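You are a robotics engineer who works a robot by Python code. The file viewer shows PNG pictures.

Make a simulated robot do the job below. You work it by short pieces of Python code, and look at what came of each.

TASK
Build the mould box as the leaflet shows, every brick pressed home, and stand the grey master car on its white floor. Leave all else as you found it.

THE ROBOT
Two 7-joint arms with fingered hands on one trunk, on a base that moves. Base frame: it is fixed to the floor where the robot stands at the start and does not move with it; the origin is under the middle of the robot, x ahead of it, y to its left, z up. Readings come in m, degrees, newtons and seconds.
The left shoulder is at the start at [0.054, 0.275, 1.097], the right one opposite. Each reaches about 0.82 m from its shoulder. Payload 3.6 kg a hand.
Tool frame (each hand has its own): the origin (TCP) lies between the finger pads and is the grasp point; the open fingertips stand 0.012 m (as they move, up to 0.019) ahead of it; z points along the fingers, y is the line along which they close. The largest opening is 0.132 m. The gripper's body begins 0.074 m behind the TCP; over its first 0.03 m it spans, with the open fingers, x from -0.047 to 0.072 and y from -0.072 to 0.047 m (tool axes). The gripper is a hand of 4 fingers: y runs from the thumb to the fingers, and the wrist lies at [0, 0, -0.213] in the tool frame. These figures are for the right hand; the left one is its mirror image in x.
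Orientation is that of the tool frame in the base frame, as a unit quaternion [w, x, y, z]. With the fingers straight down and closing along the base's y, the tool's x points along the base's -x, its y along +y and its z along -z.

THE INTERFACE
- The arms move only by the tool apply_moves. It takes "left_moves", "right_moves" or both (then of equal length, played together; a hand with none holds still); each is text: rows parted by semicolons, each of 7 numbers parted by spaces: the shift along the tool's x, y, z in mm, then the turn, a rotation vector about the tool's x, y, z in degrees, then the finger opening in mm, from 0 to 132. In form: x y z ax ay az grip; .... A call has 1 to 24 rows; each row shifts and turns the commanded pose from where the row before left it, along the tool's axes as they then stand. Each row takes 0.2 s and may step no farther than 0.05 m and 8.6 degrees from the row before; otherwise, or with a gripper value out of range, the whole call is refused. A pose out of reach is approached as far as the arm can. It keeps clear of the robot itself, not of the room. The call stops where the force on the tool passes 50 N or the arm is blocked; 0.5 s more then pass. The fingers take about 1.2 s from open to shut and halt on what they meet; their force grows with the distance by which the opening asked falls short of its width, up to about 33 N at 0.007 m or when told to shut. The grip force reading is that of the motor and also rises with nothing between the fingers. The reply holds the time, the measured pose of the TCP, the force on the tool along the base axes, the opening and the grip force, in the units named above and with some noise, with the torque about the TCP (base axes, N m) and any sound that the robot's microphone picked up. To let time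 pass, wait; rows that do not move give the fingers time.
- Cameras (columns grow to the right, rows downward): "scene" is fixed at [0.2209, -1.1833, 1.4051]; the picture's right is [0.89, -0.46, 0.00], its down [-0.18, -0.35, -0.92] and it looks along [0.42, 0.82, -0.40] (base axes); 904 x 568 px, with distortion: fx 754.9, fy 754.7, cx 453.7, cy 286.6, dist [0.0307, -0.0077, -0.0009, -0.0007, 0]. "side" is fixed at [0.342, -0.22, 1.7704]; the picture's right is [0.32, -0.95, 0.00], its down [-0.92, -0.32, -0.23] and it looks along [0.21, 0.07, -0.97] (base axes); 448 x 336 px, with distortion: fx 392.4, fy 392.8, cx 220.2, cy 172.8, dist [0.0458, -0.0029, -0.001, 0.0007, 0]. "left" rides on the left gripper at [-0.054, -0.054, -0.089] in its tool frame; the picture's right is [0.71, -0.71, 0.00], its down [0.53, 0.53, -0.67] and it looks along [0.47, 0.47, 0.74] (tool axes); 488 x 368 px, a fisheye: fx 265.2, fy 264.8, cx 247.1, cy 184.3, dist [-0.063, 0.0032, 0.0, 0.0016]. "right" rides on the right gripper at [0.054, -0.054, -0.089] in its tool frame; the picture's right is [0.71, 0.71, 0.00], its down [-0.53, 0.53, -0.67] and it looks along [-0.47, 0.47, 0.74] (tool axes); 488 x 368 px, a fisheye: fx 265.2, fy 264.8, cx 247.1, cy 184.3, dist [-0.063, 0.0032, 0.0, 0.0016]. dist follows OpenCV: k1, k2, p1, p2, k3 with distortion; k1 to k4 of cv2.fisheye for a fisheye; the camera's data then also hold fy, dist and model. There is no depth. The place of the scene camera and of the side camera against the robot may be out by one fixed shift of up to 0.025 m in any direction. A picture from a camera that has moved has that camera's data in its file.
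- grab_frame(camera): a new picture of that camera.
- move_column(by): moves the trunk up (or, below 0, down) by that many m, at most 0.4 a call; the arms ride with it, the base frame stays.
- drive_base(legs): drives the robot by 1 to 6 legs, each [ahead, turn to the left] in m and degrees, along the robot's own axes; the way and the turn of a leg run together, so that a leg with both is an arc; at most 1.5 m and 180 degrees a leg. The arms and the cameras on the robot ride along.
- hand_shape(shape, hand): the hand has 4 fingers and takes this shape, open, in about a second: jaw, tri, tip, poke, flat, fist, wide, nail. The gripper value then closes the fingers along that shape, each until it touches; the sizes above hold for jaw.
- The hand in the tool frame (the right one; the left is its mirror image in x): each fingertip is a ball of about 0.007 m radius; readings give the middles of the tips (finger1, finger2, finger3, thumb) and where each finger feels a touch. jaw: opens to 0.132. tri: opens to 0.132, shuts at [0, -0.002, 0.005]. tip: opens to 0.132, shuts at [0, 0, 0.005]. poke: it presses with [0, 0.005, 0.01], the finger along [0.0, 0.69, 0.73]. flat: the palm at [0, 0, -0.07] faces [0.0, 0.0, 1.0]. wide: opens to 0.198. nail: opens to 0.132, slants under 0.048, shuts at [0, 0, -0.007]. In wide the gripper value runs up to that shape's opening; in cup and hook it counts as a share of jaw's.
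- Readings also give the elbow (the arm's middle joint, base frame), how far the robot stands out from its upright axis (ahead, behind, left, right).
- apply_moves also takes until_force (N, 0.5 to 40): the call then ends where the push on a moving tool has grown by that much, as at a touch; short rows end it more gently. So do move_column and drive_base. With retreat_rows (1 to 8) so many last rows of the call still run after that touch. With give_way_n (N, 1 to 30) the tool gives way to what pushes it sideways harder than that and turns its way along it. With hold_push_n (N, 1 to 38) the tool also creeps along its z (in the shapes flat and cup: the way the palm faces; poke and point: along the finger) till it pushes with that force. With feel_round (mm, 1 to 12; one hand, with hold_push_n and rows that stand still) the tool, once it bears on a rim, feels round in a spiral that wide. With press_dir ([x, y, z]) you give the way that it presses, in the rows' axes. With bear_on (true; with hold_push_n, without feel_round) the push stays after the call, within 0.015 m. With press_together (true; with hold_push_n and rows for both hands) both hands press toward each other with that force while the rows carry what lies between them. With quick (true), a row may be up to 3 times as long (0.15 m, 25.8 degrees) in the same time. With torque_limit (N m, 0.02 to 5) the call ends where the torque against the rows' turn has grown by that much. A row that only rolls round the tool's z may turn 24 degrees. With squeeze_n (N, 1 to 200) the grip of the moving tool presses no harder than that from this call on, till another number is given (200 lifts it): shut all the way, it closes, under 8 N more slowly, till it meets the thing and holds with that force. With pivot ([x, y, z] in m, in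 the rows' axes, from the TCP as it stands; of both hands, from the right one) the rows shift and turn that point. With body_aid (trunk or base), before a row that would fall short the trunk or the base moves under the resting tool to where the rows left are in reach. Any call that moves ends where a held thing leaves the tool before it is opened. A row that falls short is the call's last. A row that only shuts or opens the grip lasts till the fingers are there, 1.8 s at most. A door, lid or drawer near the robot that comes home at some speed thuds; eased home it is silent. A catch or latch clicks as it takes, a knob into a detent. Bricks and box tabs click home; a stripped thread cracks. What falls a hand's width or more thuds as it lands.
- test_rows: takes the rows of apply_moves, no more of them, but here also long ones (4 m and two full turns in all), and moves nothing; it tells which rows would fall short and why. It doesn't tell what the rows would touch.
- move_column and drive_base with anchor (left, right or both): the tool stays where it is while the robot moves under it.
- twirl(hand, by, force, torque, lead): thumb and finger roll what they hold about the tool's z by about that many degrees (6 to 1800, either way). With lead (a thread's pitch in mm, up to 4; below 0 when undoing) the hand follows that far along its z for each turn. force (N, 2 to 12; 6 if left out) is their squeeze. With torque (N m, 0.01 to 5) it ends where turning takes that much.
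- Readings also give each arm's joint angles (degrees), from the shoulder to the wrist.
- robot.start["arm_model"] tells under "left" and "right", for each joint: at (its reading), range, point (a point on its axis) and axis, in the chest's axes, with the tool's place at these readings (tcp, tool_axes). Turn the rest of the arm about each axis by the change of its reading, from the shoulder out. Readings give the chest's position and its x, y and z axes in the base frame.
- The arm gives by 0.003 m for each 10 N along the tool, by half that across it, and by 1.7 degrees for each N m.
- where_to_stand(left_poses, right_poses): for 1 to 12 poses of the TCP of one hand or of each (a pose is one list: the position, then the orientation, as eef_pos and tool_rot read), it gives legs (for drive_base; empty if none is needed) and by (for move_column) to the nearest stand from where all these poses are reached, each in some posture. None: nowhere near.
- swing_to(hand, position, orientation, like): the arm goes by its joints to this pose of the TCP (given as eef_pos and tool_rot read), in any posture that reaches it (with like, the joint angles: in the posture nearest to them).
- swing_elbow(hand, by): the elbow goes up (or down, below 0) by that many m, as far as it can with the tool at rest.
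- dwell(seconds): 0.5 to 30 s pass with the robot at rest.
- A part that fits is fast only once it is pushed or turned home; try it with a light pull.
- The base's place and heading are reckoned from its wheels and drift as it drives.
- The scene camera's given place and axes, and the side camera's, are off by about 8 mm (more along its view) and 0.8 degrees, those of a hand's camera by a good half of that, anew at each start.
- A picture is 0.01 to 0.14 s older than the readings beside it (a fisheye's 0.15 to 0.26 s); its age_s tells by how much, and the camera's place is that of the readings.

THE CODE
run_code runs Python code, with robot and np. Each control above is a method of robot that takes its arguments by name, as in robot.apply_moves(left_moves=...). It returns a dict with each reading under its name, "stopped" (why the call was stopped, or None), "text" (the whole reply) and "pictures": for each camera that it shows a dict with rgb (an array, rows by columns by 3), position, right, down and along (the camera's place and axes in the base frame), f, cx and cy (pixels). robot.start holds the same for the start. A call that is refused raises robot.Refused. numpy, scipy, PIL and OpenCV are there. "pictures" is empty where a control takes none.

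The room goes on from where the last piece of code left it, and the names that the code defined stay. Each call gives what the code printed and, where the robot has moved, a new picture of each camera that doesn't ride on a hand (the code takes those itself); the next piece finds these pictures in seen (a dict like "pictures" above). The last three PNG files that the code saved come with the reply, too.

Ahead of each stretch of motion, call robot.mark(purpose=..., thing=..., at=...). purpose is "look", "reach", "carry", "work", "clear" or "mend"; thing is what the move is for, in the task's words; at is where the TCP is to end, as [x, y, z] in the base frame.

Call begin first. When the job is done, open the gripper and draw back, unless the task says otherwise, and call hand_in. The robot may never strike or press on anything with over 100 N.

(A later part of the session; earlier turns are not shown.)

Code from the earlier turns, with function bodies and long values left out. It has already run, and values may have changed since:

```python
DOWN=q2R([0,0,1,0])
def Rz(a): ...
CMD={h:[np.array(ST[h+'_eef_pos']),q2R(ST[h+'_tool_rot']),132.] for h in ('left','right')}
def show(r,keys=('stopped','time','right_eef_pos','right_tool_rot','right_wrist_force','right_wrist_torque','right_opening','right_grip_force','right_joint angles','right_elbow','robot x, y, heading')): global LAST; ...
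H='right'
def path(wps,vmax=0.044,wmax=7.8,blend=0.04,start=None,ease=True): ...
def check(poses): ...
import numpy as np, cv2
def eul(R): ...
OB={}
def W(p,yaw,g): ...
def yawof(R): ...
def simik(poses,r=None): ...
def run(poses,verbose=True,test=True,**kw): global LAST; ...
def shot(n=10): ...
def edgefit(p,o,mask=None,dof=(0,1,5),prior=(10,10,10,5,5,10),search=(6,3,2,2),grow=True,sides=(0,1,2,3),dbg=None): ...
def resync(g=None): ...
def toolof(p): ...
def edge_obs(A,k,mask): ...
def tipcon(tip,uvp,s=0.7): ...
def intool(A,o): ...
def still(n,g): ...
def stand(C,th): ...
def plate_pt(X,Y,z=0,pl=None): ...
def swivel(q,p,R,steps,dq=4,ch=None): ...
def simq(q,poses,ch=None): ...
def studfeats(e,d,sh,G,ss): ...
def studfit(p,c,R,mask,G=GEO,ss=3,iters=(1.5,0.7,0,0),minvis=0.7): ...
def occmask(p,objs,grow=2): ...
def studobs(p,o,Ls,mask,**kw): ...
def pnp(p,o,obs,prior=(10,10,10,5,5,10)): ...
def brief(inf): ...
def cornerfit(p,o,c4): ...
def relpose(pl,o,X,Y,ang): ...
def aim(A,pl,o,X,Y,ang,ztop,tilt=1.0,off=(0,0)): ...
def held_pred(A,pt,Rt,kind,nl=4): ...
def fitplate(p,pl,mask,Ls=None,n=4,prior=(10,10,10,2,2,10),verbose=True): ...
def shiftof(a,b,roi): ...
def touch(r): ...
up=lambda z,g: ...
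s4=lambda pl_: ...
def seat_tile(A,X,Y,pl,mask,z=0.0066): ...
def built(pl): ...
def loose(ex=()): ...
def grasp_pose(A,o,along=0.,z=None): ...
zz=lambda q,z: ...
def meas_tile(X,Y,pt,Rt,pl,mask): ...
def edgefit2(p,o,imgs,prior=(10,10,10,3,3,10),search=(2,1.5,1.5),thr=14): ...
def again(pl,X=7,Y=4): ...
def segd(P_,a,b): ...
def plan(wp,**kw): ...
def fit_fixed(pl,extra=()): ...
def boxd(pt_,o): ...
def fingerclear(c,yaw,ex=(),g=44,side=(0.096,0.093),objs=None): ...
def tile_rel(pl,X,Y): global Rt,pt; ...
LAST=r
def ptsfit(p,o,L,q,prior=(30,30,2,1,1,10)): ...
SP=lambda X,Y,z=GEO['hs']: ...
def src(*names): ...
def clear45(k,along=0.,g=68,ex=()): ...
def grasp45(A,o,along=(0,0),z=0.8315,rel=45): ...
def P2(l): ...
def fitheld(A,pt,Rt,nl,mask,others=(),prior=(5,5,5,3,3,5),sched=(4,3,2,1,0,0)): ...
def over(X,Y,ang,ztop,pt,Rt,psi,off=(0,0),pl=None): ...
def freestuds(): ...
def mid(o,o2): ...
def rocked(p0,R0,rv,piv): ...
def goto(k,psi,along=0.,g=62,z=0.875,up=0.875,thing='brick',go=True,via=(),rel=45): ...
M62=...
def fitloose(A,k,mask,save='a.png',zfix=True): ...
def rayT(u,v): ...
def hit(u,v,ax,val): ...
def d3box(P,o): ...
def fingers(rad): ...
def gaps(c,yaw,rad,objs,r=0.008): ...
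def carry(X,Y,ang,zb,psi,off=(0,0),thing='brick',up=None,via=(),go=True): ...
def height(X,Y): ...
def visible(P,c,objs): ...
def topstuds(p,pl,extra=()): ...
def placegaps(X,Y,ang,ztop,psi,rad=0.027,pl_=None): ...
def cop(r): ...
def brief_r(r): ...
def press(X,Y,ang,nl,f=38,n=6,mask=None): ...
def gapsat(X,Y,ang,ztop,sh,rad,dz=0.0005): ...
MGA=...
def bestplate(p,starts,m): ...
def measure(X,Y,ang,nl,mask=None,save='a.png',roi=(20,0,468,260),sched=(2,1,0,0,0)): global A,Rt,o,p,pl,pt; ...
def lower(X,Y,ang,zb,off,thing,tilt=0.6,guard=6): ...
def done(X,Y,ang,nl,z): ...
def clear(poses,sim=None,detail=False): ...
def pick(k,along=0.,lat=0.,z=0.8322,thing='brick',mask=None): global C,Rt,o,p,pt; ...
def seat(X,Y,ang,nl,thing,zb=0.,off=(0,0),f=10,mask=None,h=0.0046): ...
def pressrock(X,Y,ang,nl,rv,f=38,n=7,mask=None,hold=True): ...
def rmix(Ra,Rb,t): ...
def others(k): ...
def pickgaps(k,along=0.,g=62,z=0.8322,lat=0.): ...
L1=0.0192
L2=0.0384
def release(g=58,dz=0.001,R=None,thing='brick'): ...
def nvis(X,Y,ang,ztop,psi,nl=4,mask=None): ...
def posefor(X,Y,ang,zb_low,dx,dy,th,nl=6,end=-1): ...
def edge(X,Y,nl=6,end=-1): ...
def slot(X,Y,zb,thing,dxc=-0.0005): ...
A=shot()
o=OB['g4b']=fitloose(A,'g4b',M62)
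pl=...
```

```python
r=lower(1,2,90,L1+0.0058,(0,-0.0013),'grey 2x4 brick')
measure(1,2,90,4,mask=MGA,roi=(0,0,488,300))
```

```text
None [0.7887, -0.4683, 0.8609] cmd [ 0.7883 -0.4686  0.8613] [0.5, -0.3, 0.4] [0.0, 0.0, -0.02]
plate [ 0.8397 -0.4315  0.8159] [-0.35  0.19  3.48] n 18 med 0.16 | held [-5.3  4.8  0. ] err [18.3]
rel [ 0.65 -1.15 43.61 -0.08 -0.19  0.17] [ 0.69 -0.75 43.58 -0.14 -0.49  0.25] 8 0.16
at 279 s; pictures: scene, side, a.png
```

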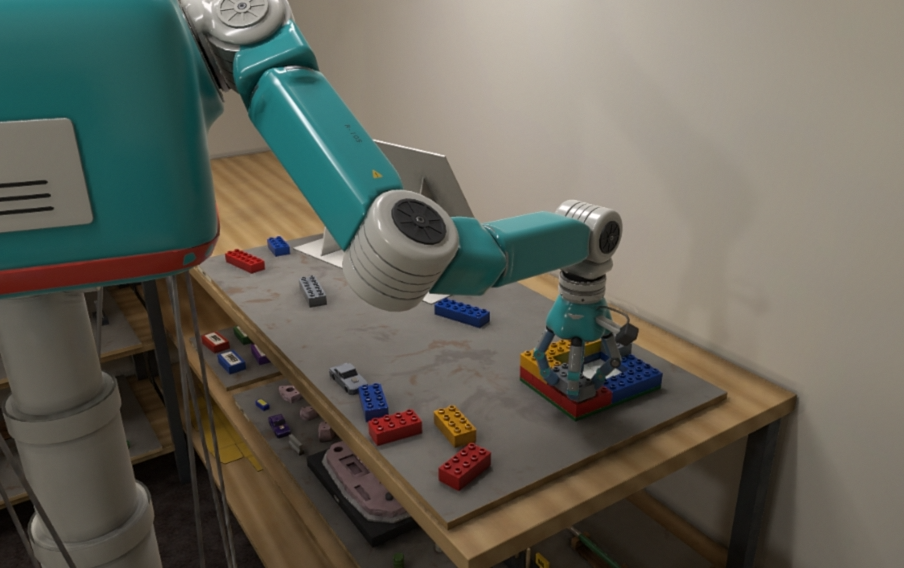

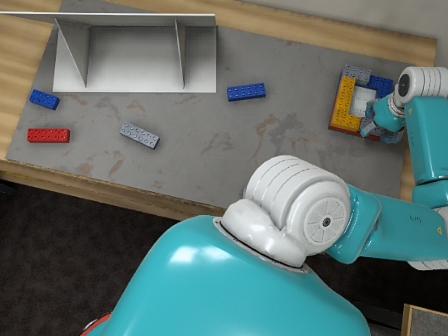

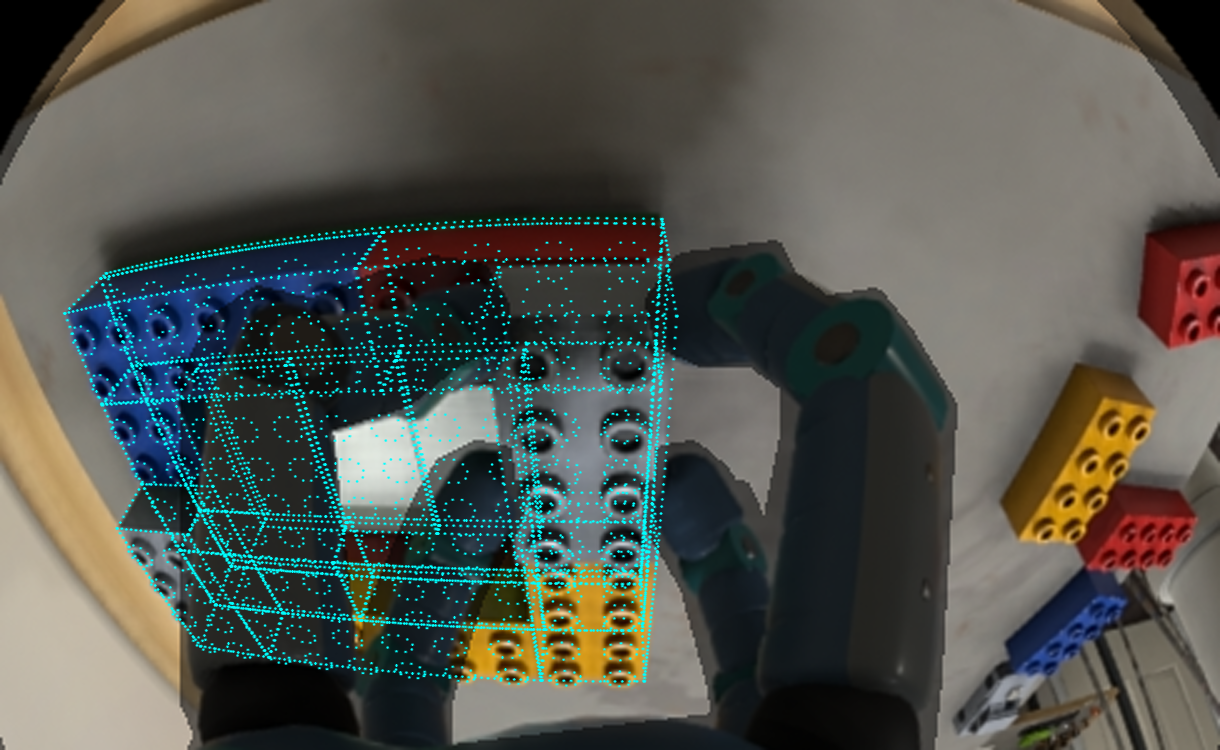

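```python
seat(1,2,90,4,'grey 2x4 brick',zb=L1,mask=MGA,h=0.005,f=11)
d,rv=relpose(pl,o,1,2,90); PRE=list(CMD[H]); ok=False
if np.abs(d[:2]).max()<0.6 and d[2]<41.7: ok=pressrock(1,2,90,4,np.array([-0.6,0.5,0]),f=35,n=6,mask=MGA)
```

```text
slid [-0.8, 0.5, -0.2]
None t 281.2 [0.7873, -0.4667, 0.8588] cmd [ 0.7875 -0.4672  0.8539] F [-1.7, -1.5, 9.8] T [0.04, 0.04, 0.0] cop [-2.9  6.4] brick at [-0.1  7.1] []
plate [ 0.8401 -0.4305  0.8176] [-0.18  0.15  3.56] n 18 med 0.12 | held [-5.4  4.7 -0.1] err [18.4]
rel [-0.09 -0.18 41.58  0.11  0.08 -0.19] [-0.03  0.37 41.38  0.21 -0.08 -0.04] 8 0.12
None t 282.6 [0.7867, -0.4672, 0.855] cmd [ 0.7876 -0.4669  0.8389] F [-4.6, -0.2, 36.0] T [0.22, 0.18, -0.02] cop [-3.1  7.2] brick at [-0.1  7.2] ['heard: click']
[[0.0274, -0.0004, 0.0041], [0.0002, 0.0275, 0.0037], [-0.0256, -0.0002, 0.0035], [0.0, -0.024, 0.004]] ['right_touch: [[0.026, -0.0023, 0.0082], [-0.003, 0.0259, 0.0084], [-0.0251, 0.0021, 0.0101], [0.0026, -0.0234, 0.0056]]']
plate [ 0.8404 -0.4299  0.8174] [-0.35  0.14  3.31] n 23 med 0.17 | held [-5.2  4.8 -0.7] err [17.5]
rel [ 0.11 -0.33 38.27  0.35  0.1  -0.02] [ 0.09 -0.22 38.56 -0.06  0.12  0.01] 8 0.19
at 283 s; pictures: scene, side, a.png
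```

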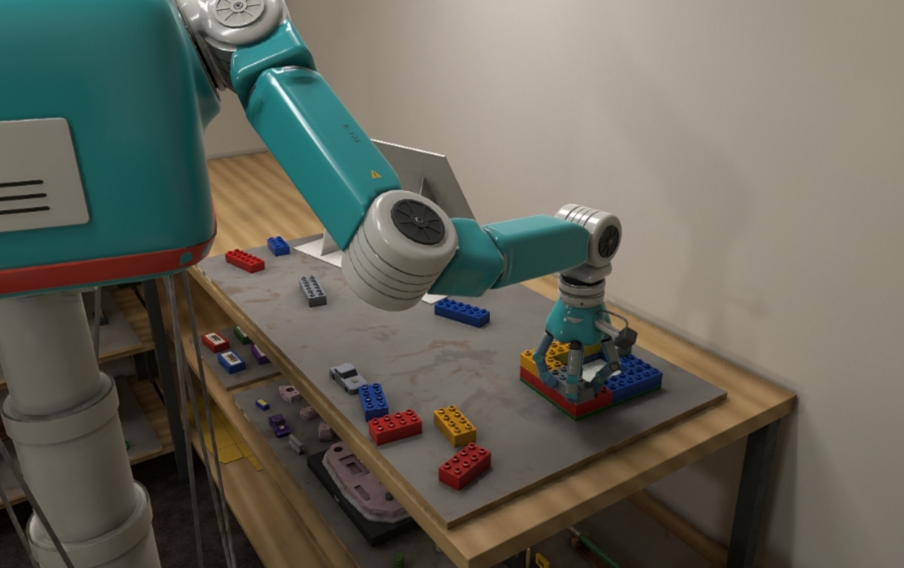

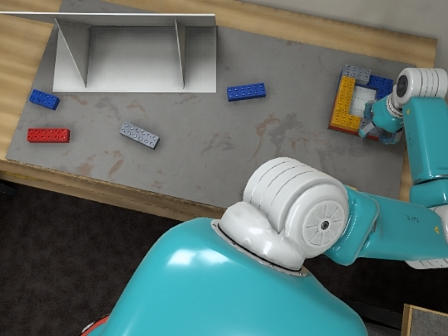

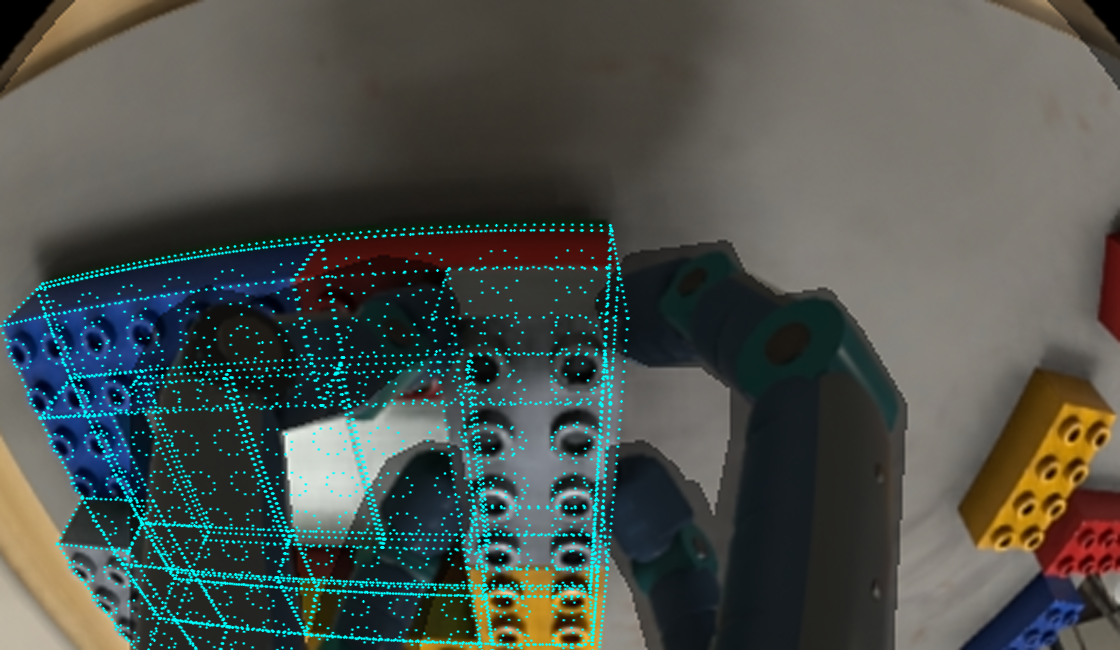

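```python
done(1,2,90,4,L2); r=release(thing='grey 2x4 brick',R=rmix(CMD[H][1],PRE[1],0.5))
for psi in (43,133):
    ps=goto('y4b',psi,0.,up=0.90,go=False)
    q=zz(ps[-1][0],0.8317); print(check(ps+[(q,ps[-1][1],61)]))
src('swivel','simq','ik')
print([ (j['range']) for j in robot.start['arm_model']['right']['joints']] if 'joints' in robot.start['arm_model']['right'] else robot.start['arm_model']['right'])
```

```text
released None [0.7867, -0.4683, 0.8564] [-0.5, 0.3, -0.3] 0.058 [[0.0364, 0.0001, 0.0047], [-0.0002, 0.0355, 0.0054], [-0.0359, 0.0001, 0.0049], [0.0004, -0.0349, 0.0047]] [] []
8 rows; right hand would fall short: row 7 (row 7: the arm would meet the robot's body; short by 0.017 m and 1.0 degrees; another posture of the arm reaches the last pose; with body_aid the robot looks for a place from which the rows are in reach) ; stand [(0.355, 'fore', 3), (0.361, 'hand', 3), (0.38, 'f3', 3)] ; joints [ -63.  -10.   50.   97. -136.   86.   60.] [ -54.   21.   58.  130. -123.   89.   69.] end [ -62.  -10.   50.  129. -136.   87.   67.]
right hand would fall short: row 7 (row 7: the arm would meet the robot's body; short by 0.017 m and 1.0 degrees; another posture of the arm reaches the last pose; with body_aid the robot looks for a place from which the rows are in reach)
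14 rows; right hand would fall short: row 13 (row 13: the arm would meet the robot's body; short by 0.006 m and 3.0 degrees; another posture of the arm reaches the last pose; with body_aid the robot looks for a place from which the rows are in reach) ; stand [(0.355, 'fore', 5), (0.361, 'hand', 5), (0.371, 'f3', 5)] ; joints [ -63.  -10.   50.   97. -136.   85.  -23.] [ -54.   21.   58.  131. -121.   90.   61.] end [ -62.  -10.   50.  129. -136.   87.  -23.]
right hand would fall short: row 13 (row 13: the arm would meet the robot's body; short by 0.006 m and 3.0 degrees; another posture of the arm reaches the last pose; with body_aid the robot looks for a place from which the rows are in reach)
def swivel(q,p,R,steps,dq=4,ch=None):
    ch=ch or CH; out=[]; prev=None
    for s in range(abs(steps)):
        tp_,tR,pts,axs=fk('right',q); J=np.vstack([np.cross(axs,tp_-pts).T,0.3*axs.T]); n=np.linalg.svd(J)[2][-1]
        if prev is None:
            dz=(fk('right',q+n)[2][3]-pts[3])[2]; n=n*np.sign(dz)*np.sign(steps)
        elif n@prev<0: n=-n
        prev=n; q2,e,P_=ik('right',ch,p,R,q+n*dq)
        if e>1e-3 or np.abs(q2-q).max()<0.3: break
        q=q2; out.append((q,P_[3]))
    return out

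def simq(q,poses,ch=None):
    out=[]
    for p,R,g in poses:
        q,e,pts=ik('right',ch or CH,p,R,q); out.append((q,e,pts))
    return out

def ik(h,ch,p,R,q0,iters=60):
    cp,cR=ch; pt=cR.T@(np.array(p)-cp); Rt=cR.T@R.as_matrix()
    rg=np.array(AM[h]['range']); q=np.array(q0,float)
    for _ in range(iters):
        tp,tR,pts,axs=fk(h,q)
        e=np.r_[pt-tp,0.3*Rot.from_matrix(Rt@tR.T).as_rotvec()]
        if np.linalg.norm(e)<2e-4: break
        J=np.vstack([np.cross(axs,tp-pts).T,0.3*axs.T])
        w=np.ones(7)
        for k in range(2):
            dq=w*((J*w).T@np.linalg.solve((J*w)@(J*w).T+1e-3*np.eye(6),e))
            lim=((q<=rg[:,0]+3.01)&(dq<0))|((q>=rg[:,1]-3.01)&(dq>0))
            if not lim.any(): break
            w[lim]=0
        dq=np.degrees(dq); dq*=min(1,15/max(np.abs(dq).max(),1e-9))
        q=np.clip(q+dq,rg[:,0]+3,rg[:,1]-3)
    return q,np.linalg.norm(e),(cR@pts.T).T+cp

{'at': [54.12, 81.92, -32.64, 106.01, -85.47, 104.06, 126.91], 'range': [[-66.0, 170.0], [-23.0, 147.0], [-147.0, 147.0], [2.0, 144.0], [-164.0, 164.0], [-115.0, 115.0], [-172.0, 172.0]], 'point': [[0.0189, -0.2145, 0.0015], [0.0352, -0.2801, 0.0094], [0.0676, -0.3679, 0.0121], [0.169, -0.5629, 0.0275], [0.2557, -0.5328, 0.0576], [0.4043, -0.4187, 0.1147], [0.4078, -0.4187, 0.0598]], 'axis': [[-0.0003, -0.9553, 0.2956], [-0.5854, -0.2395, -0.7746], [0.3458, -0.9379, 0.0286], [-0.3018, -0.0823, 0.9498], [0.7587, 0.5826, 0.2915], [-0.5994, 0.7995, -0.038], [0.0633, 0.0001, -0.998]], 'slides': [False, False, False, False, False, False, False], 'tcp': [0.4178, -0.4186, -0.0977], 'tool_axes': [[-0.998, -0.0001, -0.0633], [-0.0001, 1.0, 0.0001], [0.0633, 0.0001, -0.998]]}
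at 284 s; pictures: scene, side
```

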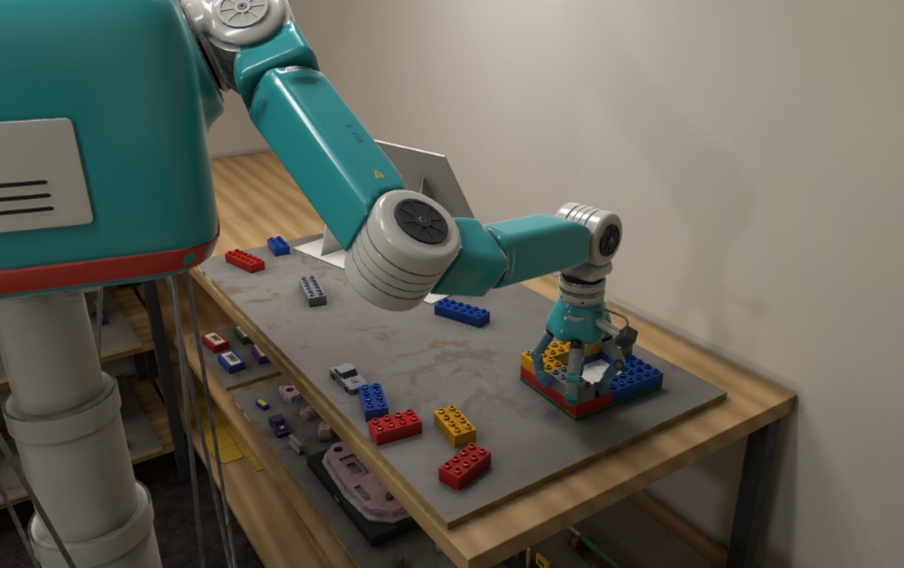

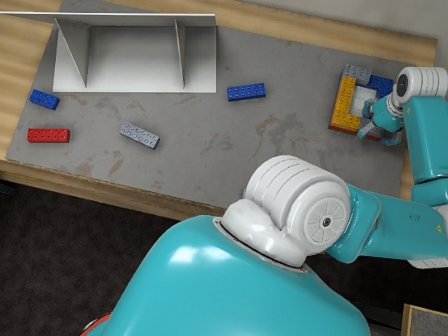

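```python
def emu(p,R,dz=0.,back=0.,turn=0.):
    """where a robot-frame pose would lie, seen from the present stand, after the trunk rises by dz and the base backs by `back` and turns"""
    x,y,h=LAST['robot x, y, heading']; c=np.array([x,y,0.]); fw=Rz(h).apply([1,0,0]); c0=c+0.03*fw
    T=Rz(-turn); return T.apply(np.array(p)-(c0-back*fw))+c0-[0,0,dz],T*R
def trytrip(k,psi,dz=0.,back=0.,turn=0.,frm=(2,2,48)):
    o=OB[k]; y=eul(o['R'])[2]+45; y=psi+(y-psi+45)%90-45
    a=W(zz(plate_pt(frm[0],frm[1]),0.90),frm[2],62); wps=[a,W(zz(o['p'],0.89),y,62),W(zz(o['p'],0.8317),y,62)]
    if o['p'][1]>0: wps.insert(1,W([0.64,-0.1,0.895],(y+frm[2])/2,62))
    ps=path([(*emu(p_,R_,dz,back,turn),g_) for p_,R_,g_ in wps]); c=check(ps); q=simik(ps)[-1][0]
    return ('ok' if c=='every row is in reach' else c[c.find('(row'):][:70]),np.round(q).astype(int).tolist()
for dz,back in ((0.1,0),(0,0.1),(0,0.15),(0.05,0.12)):
    print('--- trunk +',dz,'back',back)
    for k,psi in (('y4b',43),('r4c',43),('r4d',68),('b4a',32),('car',51),('g6',130),('b6a',72)): print(k,*trytrip(k,psi,dz,back))
```

```text
--- trunk + 0.1 back 0
y4b ok [-53, -7, 41, 102, -145, 66, 63]
r4c (row 9: the arm would meet the robot's body; short by 0.028 m and 0.0  [-57, -18, 33, 111, -154, 64, 66]
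r4d ok [-59, -9, 44, 95, -135, 60, 24]
b4a ok [-51, -20, 32, 115, -161, 69, 83]
car ok [-42, 42, -23, 117, -161, 61, 145]
g6 ok [8, 20, -9, 78, -159, 83, 50]
b6a ok [-14, 27, 24, 79, -149, 79, 68]
--- trunk + 0 back 0.1
y4b ok [-53, 0, 35, 128, -148, 86, 86]
r4c ok [-61, 8, 12, 136, -156, 79, 108]
r4d (row 10: the arm would meet the robot's body; short by 0.03 m and 0.0  [-61, -11, 44, 125, -142, 81, 44]
b4a ok [-49, 37, -6, 136, -155, 79, 155]
car ok [-34, 21, -2, 132, -160, 96, 127]
g6 ok [27, 30, -18, 72, -144, 91, 57]
b6a ok [-4, 39, 17, 85, -142, 93, 82]
--- trunk + 0 back 0.15
y4b ok [-48, 5, 31, 128, -150, 90, 95]
r4c ok [-53, 42, -5, 135, -153, 73, 145]
r4d ok [-61, -1, 33, 128, -145, 80, 59]
b4a ok [-39, 17, 4, 133, -160, 95, 137]
car ok [-24, 19, -1, 127, -161, 102, 126]
g6 ok [38, 27, -19, 54, -144, 86, 52]
b6a ok [6, 40, 13, 75, -143, 91, 82]
--- trunk + 0.05 back 0.12
y4b ok [-48, 0, 32, 119, -153, 81, 86]
r4c ok [-54, 4, 12, 126, -161, 77, 105]
r4d ok [-60, -3, 32, 117, -146, 71, 52]
b4a ok [-44, 20, -1, 125, -161, 81, 139]
car ok [-29, 23, -7, 121, -161, 88, 129]
g6 ok [32, 23, -16, 54, -150, 81, 50]
b6a ok [2, 35, 16, 72, -147, 86, 77]
at 284 s; pictures: scene, side
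```

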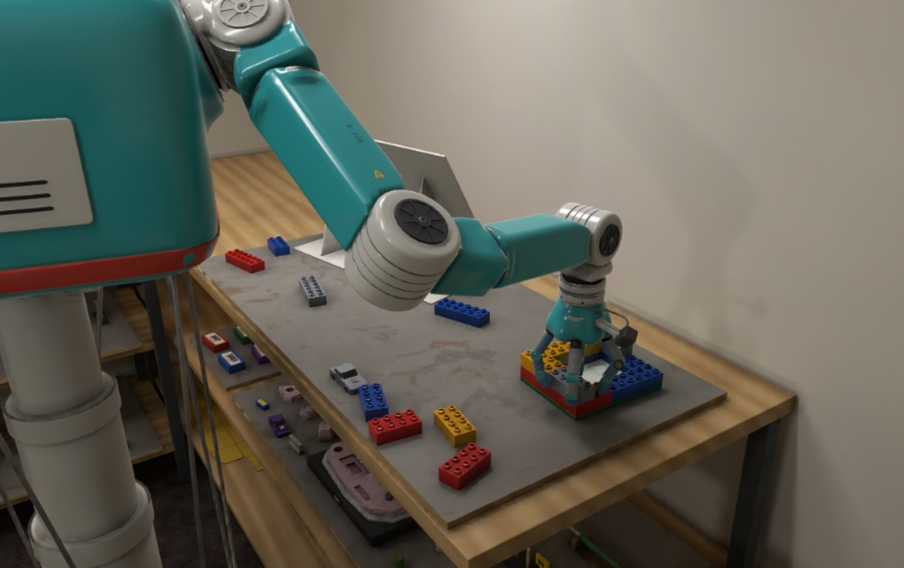

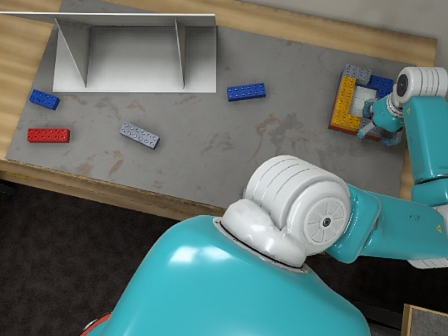

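```python
def trip(wps,dz=0.,back=0.,turn=0.):
    ps=path([(*emu(p_,R_,dz,back,turn),g_) for p_,R_,g_ in wps]); c=check(ps); q=simik(ps)[-1][0]
    return ('ok' if c=='every row is in reach' else c[c.find('(row'):][:70]),np.round(q).astype(int).tolist()
P=lambda X,Y,z,y:W(zz(plate_pt(X,Y),z),y,62)
c=OB['r4c']['p']
for psi in (-47,43,133):
    for via in ([],[W([0.62,-0.28,0.89],psi,62)],[W([0.56,-0.25,0.89],psi,62)]):
        print(psi,len(via),trip([P(2,6,0.91,48)]+via+[W(zz(c,0.875),psi,62),W(zz(c,0.8317),psi,62)],0.105))
for X,Y,z,y in ((9,2,0.835,48),(9,2,0.835,-42),(9,4,0.855,48),(7,7,0.855,48)): print(X,Y,trip([P(5,4,0.91,48),P(X,Y,z,y)],0.105))
for dz,turn in ((0,0),(-0.05,0),(-0.1,0),(-0.15,0),(0,8),(-0.05,8)):
    print(dz,turn,[trytrip(k,psi,dz,0,turn) for k,psi in (('b4c',90),('r6b',64))])
```

```text
-47 0 ("(row 15: the arm would meet the robot's body; short by 0.01 m and 3.0 ", [-55, -20, 36, 110, -155, 64, 154])
-47 1 ("(row 17: the arm would meet the robot's body; short by 0.04 m and 0.0 ", [-55, -19, 36, 110, -155, 64, 154])
-47 1 ("(row 15: the arm would meet the robot's body; short by 0.013 m and 5.0", [-58, -16, 31, 110, -154, 62, 159])
43 0 ('ok', [-57, -16, 31, 110, -154, 63, 68])
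43 1 ('ok', [-60, -12, 26, 110, -154, 60, 74])
43 1 ('ok', [-60, -11, 25, 110, -153, 60, 75])
133 0 ('ok', [-60, -12, 26, 110, -154, 60, -16])
133 1 ('ok', [-61, -10, 24, 110, -153, 59, -14])
133 1 ('ok', [-60, -11, 25, 110, -153, 60, -15])
9 2 ('ok', [-16, 49, 51, 11, -127, 58, 26])
9 2 ('ok', [-15, 49, 66, 11, -143, 59, 115])
9 4 ('ok', [-24, 41, 49, 40, -130, 67, 44])
7 7 ('ok', [-28, 33, 46, 60, -134, 72, 57])
0 0 [('(row 21: the arm is stretched; short by 0.005 m and 0.0 degrees; the l', [64, 16, -34, 5, -130, 64, 34]), ('ok', [55, 11, -14, 25, -155, 76, 116])]
-0.05 0 [('(row 12: the arm is stretched; short by 0.019 m and 2.0 degrees; the l', [69, 17, -37, 5, -126, 69, 33]), ('ok', [52, 18, -27, 43, -142, 87, 124])]
-0.1 0 [('(row 12: the arm is stretched; short by 0.006 m and 1.0 degrees; the l', [70, 21, -38, 11, -126, 76, 37]), ('ok', [54, 24, -34, 53, -133, 92, 130])]
-0.15 0 [('(row 14: the arm is stretched; short by 0.021 m and 0.0 degrees; the l', [75, 22, -42, 11, -121, 82, 37]), ('ok', [58, 30, -39, 59, -125, 96, 135])]
0 8 [('(row 23: the arm is stretched; short by 0.021 m and 0.0 degrees; the l', [58, 23, -14, 11, -146, 68, 35]), ('ok', [39, 19, -10, 52, -155, 88, 122])]
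-0.05 8 [('ok', [59, 27, -22, 17, -138, 77, 38]), ('ok', [40, 27, -22, 62, -142, 93, 130])]
at 284 s; pictures: scene, side
```

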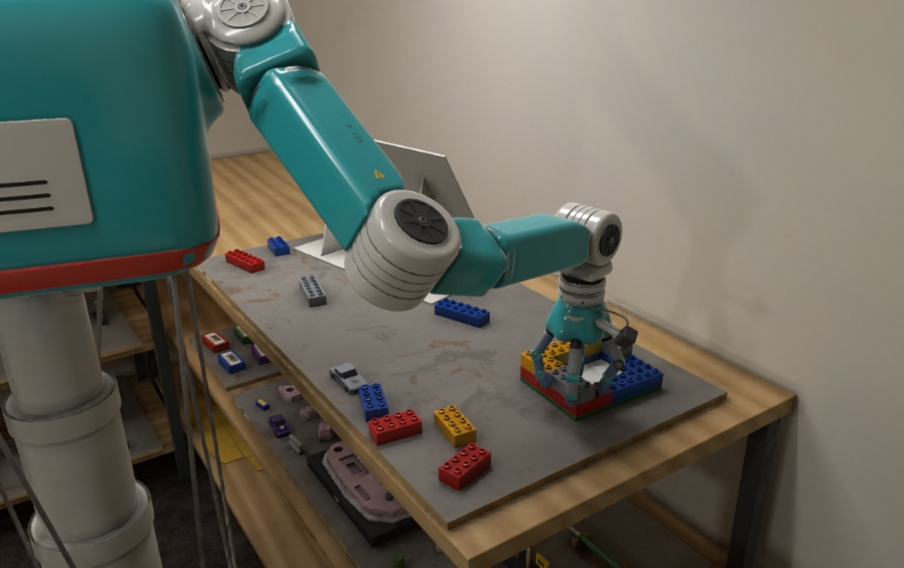

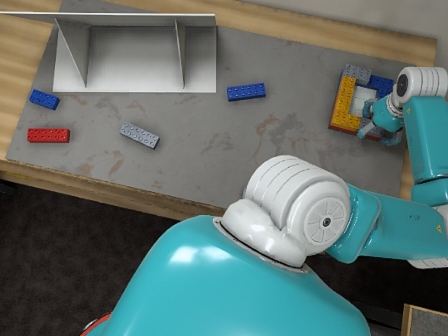

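```python
c=OB['y4b']['p']
for dz in (0.04,0.055,0.07):
    print(dz,trip([P(1,2,0.858+dz,48),W(zz(c,0.89),43.5,62),W(zz(c,0.875),43.5,62),W(zz(c,0.8317),43.5,62)],dz),trip([P(5,4,0.91,48),P(9,2,0.836,48)],dz))
```

```text
0.04 ('ok', [-58, -8, 42, 115, -142, 74, 65]) ('ok', [-32, 41, 52, 49, -126, 73, 45])
0.055 ('ok', [-57, -8, 42, 112, -143, 72, 65]) ('ok', [-30, 42, 52, 44, -127, 71, 43])
0.07 ('ok', [-56, -8, 42, 109, -144, 70, 64]) ('ok', [-28, 43, 51, 38, -127, 68, 40])
at 284 s; pictures: scene, side
```

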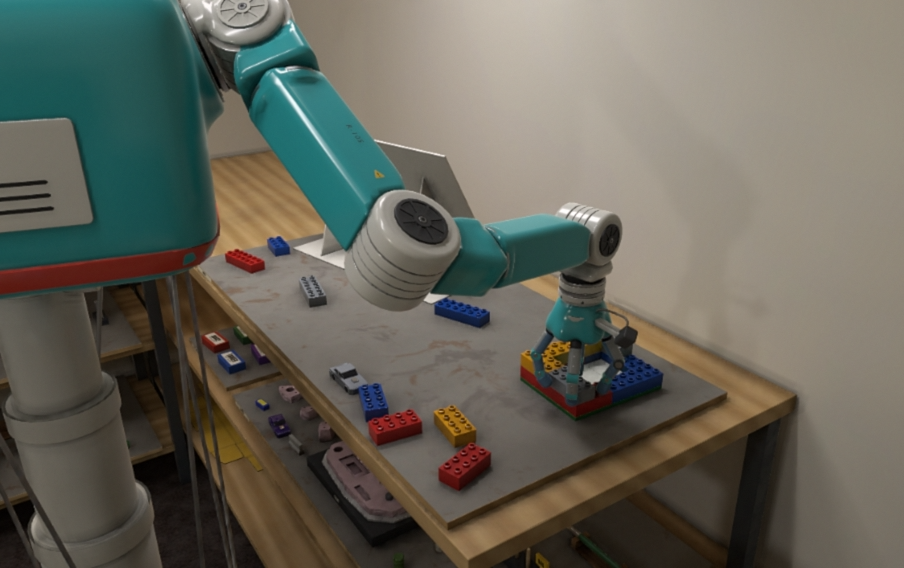

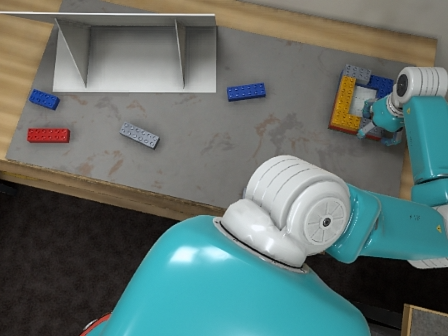

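```python
robot.mark(purpose='clear',thing='grey 2x4 brick',at=list(map(float,CMD[H][0]+[0,0,0.05])))
r=robot.move_column(by=0.05); show(r); print([l for l in r['text'].split('\n') if l.startswith(('trunk','chest'))]); resync(58); print(CMD[H][0],eul(CMD[H][1]*DOWN.inv()))
def goto2(k,psi,along=0.,g=62,z=0.875,thing='brick',go=True,via=(),rel=45):
    o=OB[k]; y=eul(o['R'])[2]+rel; y=psi+(y-psi+45)%90-45; c=o['p']+o['R'].apply([along,0,0]); q,R,_=W(zz(c,z),y,g)
    ps=plan(list(via)+[(zz(q,z+0.02),R,g),(q,R,g)],blend=0.02,vmax=0.042); c2=check(ps+[(zz(q,0.8317),R,g)]); print('down:',c2)
    if go and c2=='every row is in reach':
        robot.mark(purpose='reach',thing=thing,at=list(map(float,q))); r=run(ps); print(r['right_fingertips']); return True
    return False
if goto2('y4b',43,0.,thing='yellow 2x4 brick'):
    A=shot(); OB['r4c']=fitloose(A,'r4c',M62,'b.png'); o=OB['y4b']=fitloose(A,'y4b',M62); print(A['tcp'],A['cmd'][0],pickgaps('y4b',0.002,lat=0.001))
```

```text
{'stopped': None, 'time': 285.5, 'right_eef_pos': [0.7873, -0.4661, 0.9047], 'right_tool_rot': [-0.007, -0.419, 0.908, 0.002], 'right_wrist_force': [0.0, 0.6, -0.1], 'right_wrist_torque': [0.01, 0.02, -0.04], 'right_opening': 0.0577, 'right_grip_force': 0.0, 'right_joint angles': [-63.2, 30.2, 41.8, 94.6, -113.8, 70.3, 67.2], 'right_elbow': [0.5414, -0.5622, 1.2314], 'robot x, y, heading': [0.1718, -0.2509, 81.8]}
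['stops so far: 1']
['trunk travel left (down, up): [-0.619, 0.057]', 'chest position: [0.172, -0.2496, 1.342]', 'chest axes: [[0.1427, 0.9898, -0.0013], [-0.9898, 0.1427, 0.0002], [0.0003, 0.0013, 1.0]]']
[ 0.7877 -0.467   0.906 ] [ 0.6406  0.4792 49.3686]
6 rows; every row is in reach ; stand [(0.355, 'fore', 1), (0.361, 'hand', 1), (0.379, 'f3', 1)] ; joints [ -63.   -7.   43.   98. -139.   72.   68.] [ -62.   26.   45.  122. -117.   79.   71.] end [ -62.   -7.   43.  120. -139.   77.   68.] err 0.0001
down: every row is in reach
{'stopped': None, 'time': 287.4, 'right_eef_pos': [0.6173, -0.4401, 0.8732], 'right_tool_rot': [0.001, -0.376, 0.927, 0.0], 'right_wrist_force': [0.4, 0.3, -1.0], 'right_wrist_torque': [-0.02, -0.01, 0.01], 'right_opening': 0.0617, 'right_grip_force': 0.2, 'right_joint angles': [-63.2, -6.3, 41.5, 120.6, -138.9, 76.5, 68.8], 'right_elbow': [0.3543, -0.5314, 1.1788], 'robot x, y, heading': [0.1718, -0.2509, 81.8]}
["right joints allow a turn about the tool's z of: [0.0, -240.0]", 'stops so far: 1']
[[0.0383, 0.0004, 0.0053], [0.0002, 0.0385, 0.0052], [-0.037, 0.0002, 0.005], [-0.0002, -0.0379, 0.0051]]
r4c [ 0.5402 -0.4086  0.8293] [  0.   0. 178.] shift [ 2.9 -1.6  0.1] last [ 0.03 -0.09  0.11  0.    0.    0.01] [11.4]
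y4b [ 0.6098 -0.4439  0.8291] [  0.    0.  -91.5] shift [ 2.3 -0.4 -0.4] last [ 0.    0.03 -0.05  0.    0.    0.01] [24.2]
[ 0.6173 -0.4401  0.8732] [ 0.6173 -0.4393  0.875 ] [('f1', 'r4c', 2.0), ('th', 'r4d', 23.6)]
at 287 s; pictures: scene, side, b.png, a.png
```

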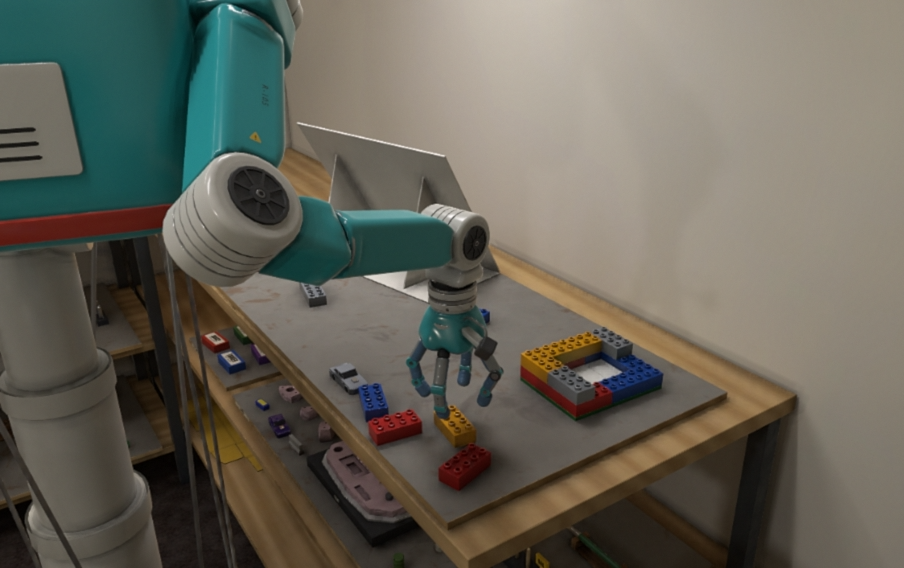

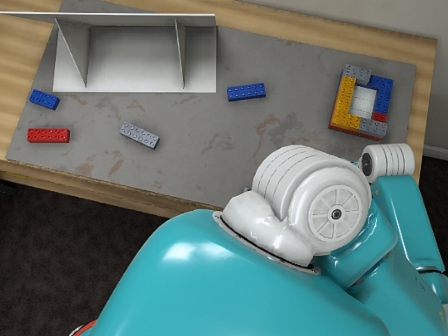

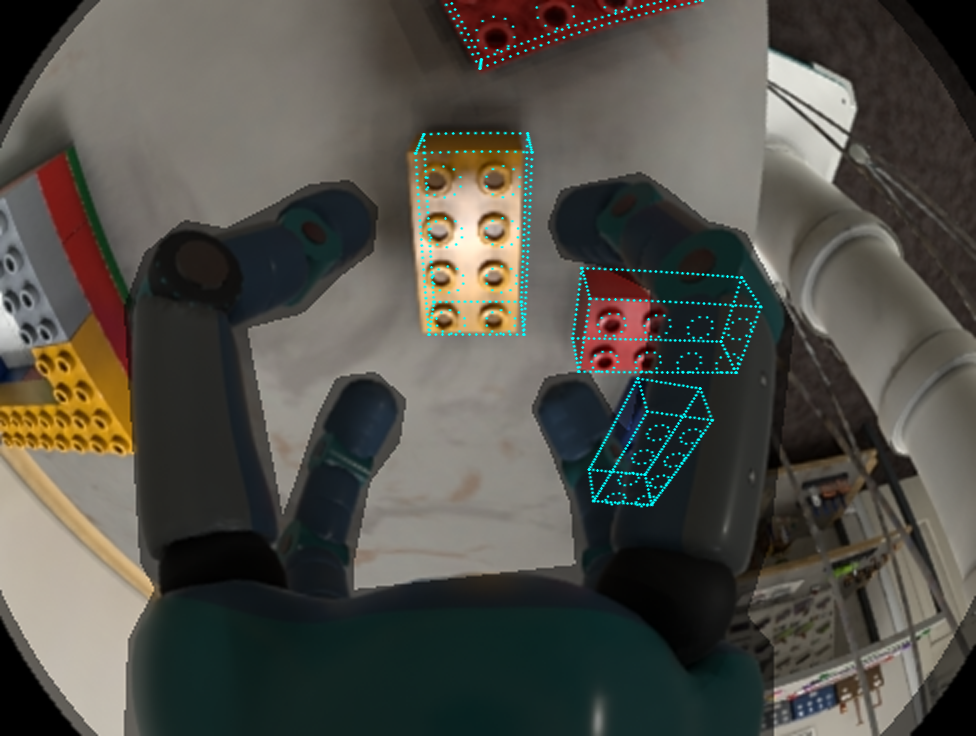

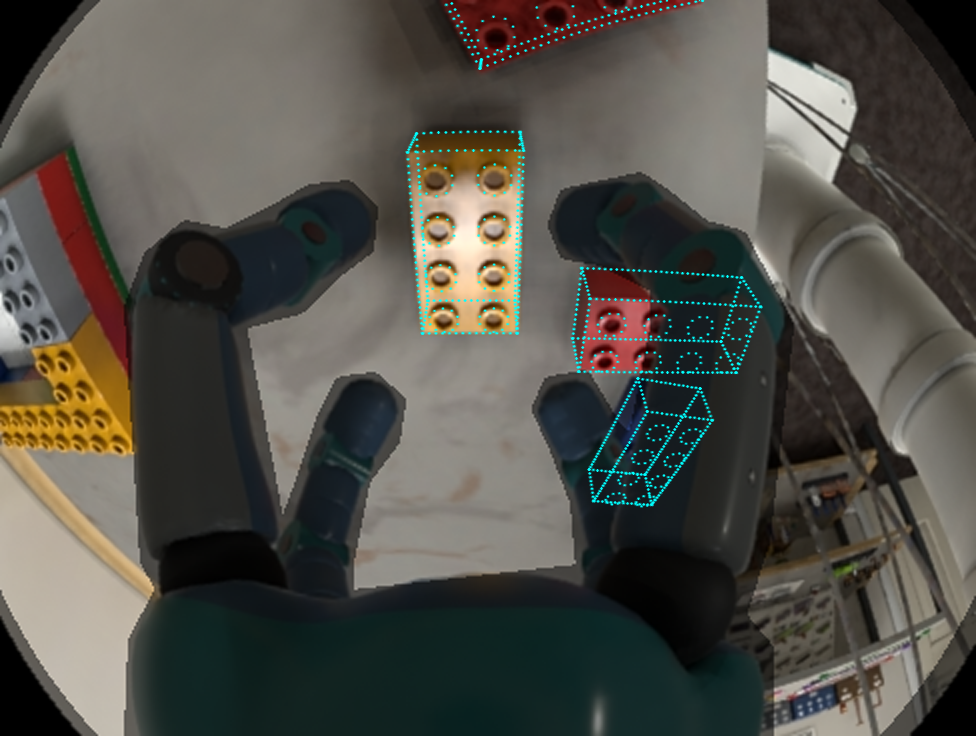

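```python
if pick('y4b',0.002,0.0012,z=0.8317,thing='yellow 2x4 brick',mask=MGA):
    pl=OB['plate']; ps=carry(9,2,90,L2+0.009,48,off=(0,-0.0015),thing='yellow 2x4 brick',up=0.897)
    measure(9,2,90,4,mask=MGA,save='b.png',roi=(0,0,488,300))
```

```text
None [0.6206, -0.4422, 0.8319] [0.1, 0.8, 0.4] []
0.0445 33.5 [0.3, 0.4, -0.2] [[0.0262, 0.0002, 0.0048], [-0.0005, 0.0273, 0.0035], [-0.0274, -0.0005, 0.0043], [0.0, -0.0259, 0.0038]] ['right_touch: [[0.0242, -0.0028, 0.0096], [-0.0026, 0.0246, 0.0077], [-0.0256, 0.0033, 0.0078], [0.0032, -0.0269, 0.0074]]']
held [-1.  -0.8 -0.1] [-0.01 -0.09  0.1  -0.04  0.    0.01] [19.7]
11 rows; every row is in reach ; stand [(0.34, 'fore', 6), (0.346, 'hand', 6), (0.367, 'f3', 6)] ; joints [ -63.   -6.   41.   58. -141.   73.   50.] [ -37.   41.   55.  122. -124.   83.   69.] end [ -37.   41.   54.   58. -124.   78.   50.] yaw 47.9
{'stopped': None, 'time': 292.6, 'right_eef_pos': [0.9154, -0.4507, 0.8828], 'right_tool_rot': [0.0, -0.405, 0.914, 0.001], 'right_wrist_force': [0.3, 0.1, 0.4], 'right_wrist_torque': [0.02, 0.01, -0.02], 'right_opening': 0.0445, 'right_grip_force': 33.2, 'right_joint angles': [-36.3, 40.2, 56.0, 57.9, -126.5, 79.7, 49.1], 'right_elbow': [0.6341, -0.4609, 1.1636], 'robot x, y, heading': [0.1718, -0.251, 81.8]}
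["right joints allow a turn about the tool's z of: [140.0, -220.0]", 'stops so far: 1']
[[0.0262, 0.0002, 0.0048], [-0.0005, 0.0273, 0.0035], [-0.0263, 0.0005, 0.0044], [0.0, -0.0259, 0.0038]] ['right_touch: [[0.0229, -0.0033, 0.0103], [-0.0031, 0.0244, 0.0074], [-0.0266, 0.0027, 0.0072], [0.003, -0.0272, 0.0081]]']
plate [ 0.8391 -0.4303  0.8155] [-0.13  0.47  3.04] n 25 med 0.11 | held [-1.2 -0.7  0.3] err [19.2]
rel [ 1.05  0.23 65.84  0.39 -0.41  0.12] [ 0.99 -0.02 66.32  0.51 -1.2   0.1 ] 8 0.07
at 293 s; pictures: scene, side, a.png, b.png
```

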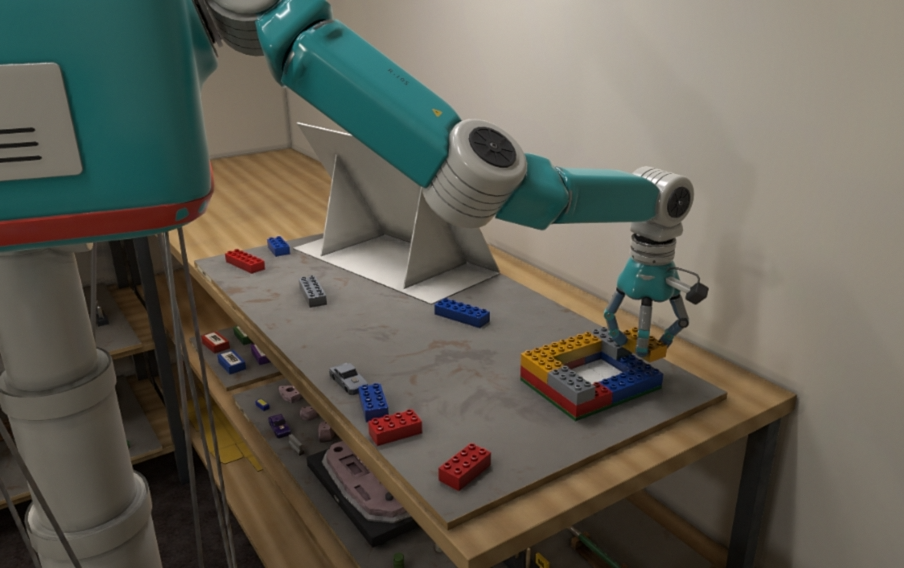

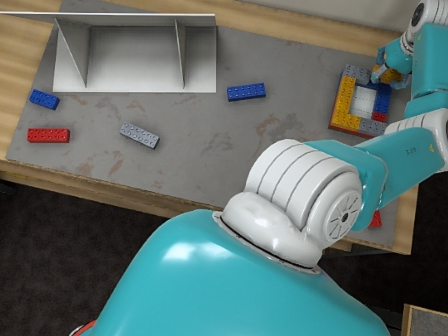

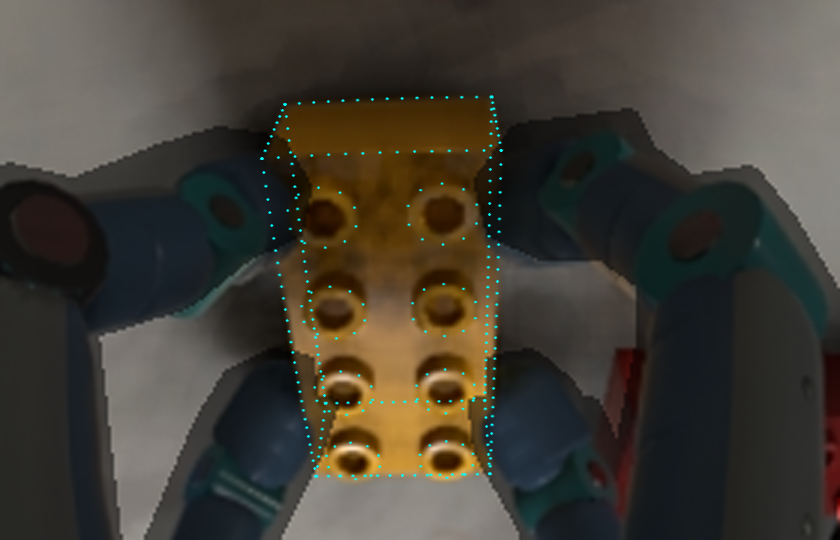

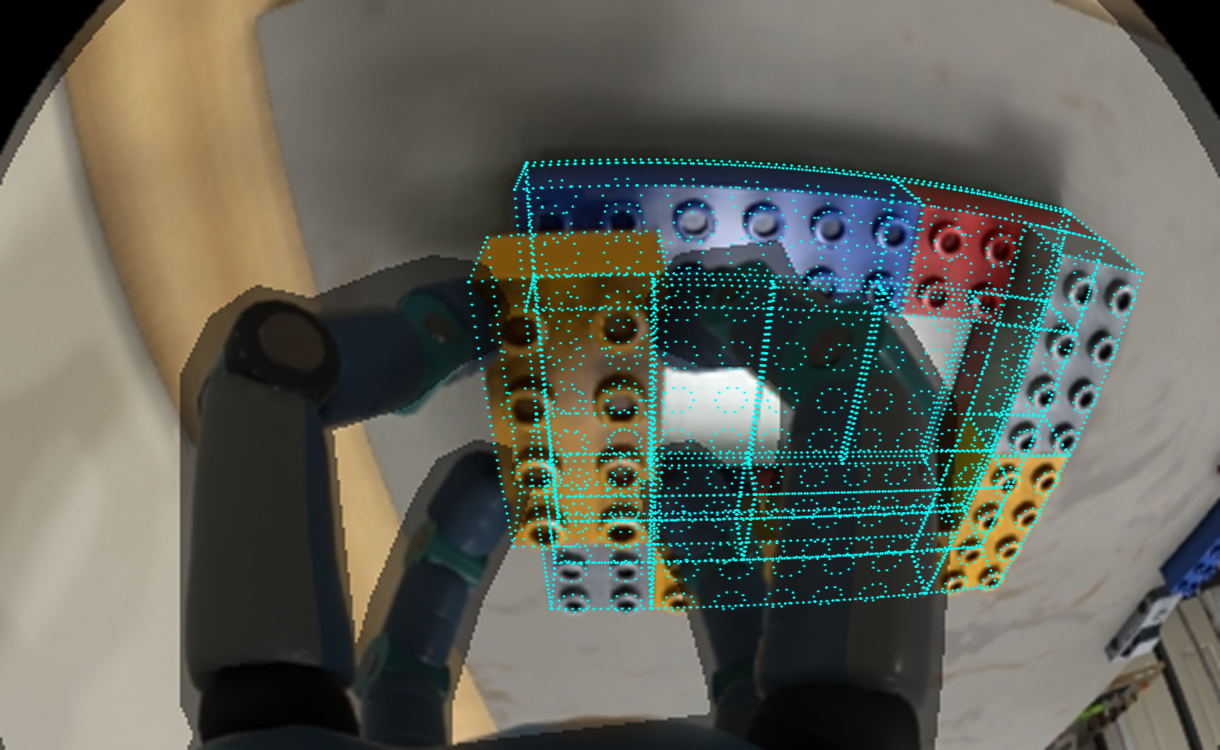

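```python
r=lower(9,2,90,L1+0.0058,(0,-0.0013),'yellow 2x4 brick')
measure(9,2,90,4,mask=MGA,save=None)
d,rv=relpose(pl,o,9,2,90); ok=False
if not r['short'] and np.abs(d[:2]).max()<2.2 and 42.2<d[2]<45.5 and r['right_wrist_force'][2]<2:
    seat(9,2,90,4,'yellow 2x4 brick',zb=L1,mask=MGA,h=0.005,f=11)
    d,rv=relpose(pl,o,9,2,90); PRE=list(CMD[H])
    if np.abs(d[:2]).max()<0.6 and d[2]<41.7: ok=pressrock(9,2,90,4,np.array([0,0.5,0]),f=35,n=6,mask=MGA)
```

```text
None [0.9154, -0.4531, 0.8614] cmd [ 0.9139 -0.4533  0.8615] [0.5, -0.6, -0.2] [-0.02, 0.01, 0.04]
plate [ 0.8416 -0.4291  0.8143] [-0.24  0.09  3.08] n 29 med 0.09 | held [-1.2 -0.7  0.3] err [18.4]
rel [ 0.09 -1.84 46.4  -0.02  0.1   0.04] [ 0.04 -2.11 46.93  0.01 -0.8   0.03] 8 0.09
at 294 s; pictures: scene, side
```

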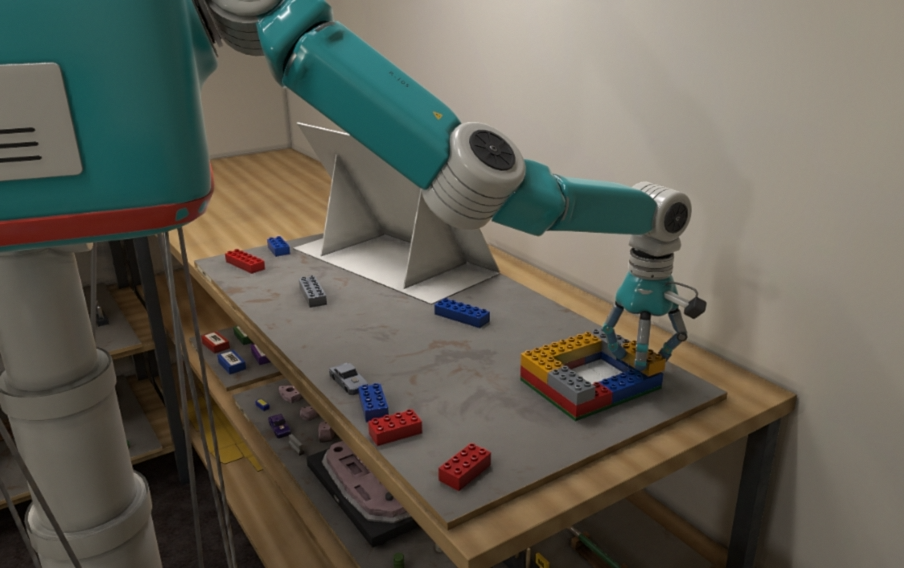

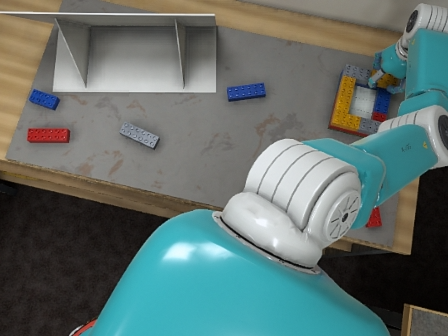

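```python
seat(9,2,90,4,'yellow 2x4 brick',zb=L1,mask=MGA,h=(d[2]-38.4)*1e-3,f=11,off=(0,-0.0002))
d,rv=relpose(pl,o,9,2,90); PRE=list(CMD[H])
if np.abs(d[:2]).max()<0.6 and d[2]<41.7: ok=pressrock(9,2,90,4,np.array([0,0.5,0]),f=35,n=6,mask=MGA)
```

```text
slid [1.6, 1.1, -0.2]
None t 296.1 [0.9138, -0.4526, 0.8594] cmd [ 0.9141 -0.4523  0.8542] F [-1.5, -0.9, 10.5] T [0.01, 0.06, 0.04] cop [-4.7  3.5] brick at [1.3 0.4] []
plate [ 0.8392 -0.4305  0.8175] [-0.27  0.04  3.09] n 30 med 0.14 | held [-1.1 -0.7  0.1] err [17.6]
rel [-0.02 -0.19 41.8  -0.14  0.01  0.18] [-0.02 -0.08 41.86  0.07 -0.48  0.24] 8 0.12
at 296 s; pictures: scene, side, a.png
```

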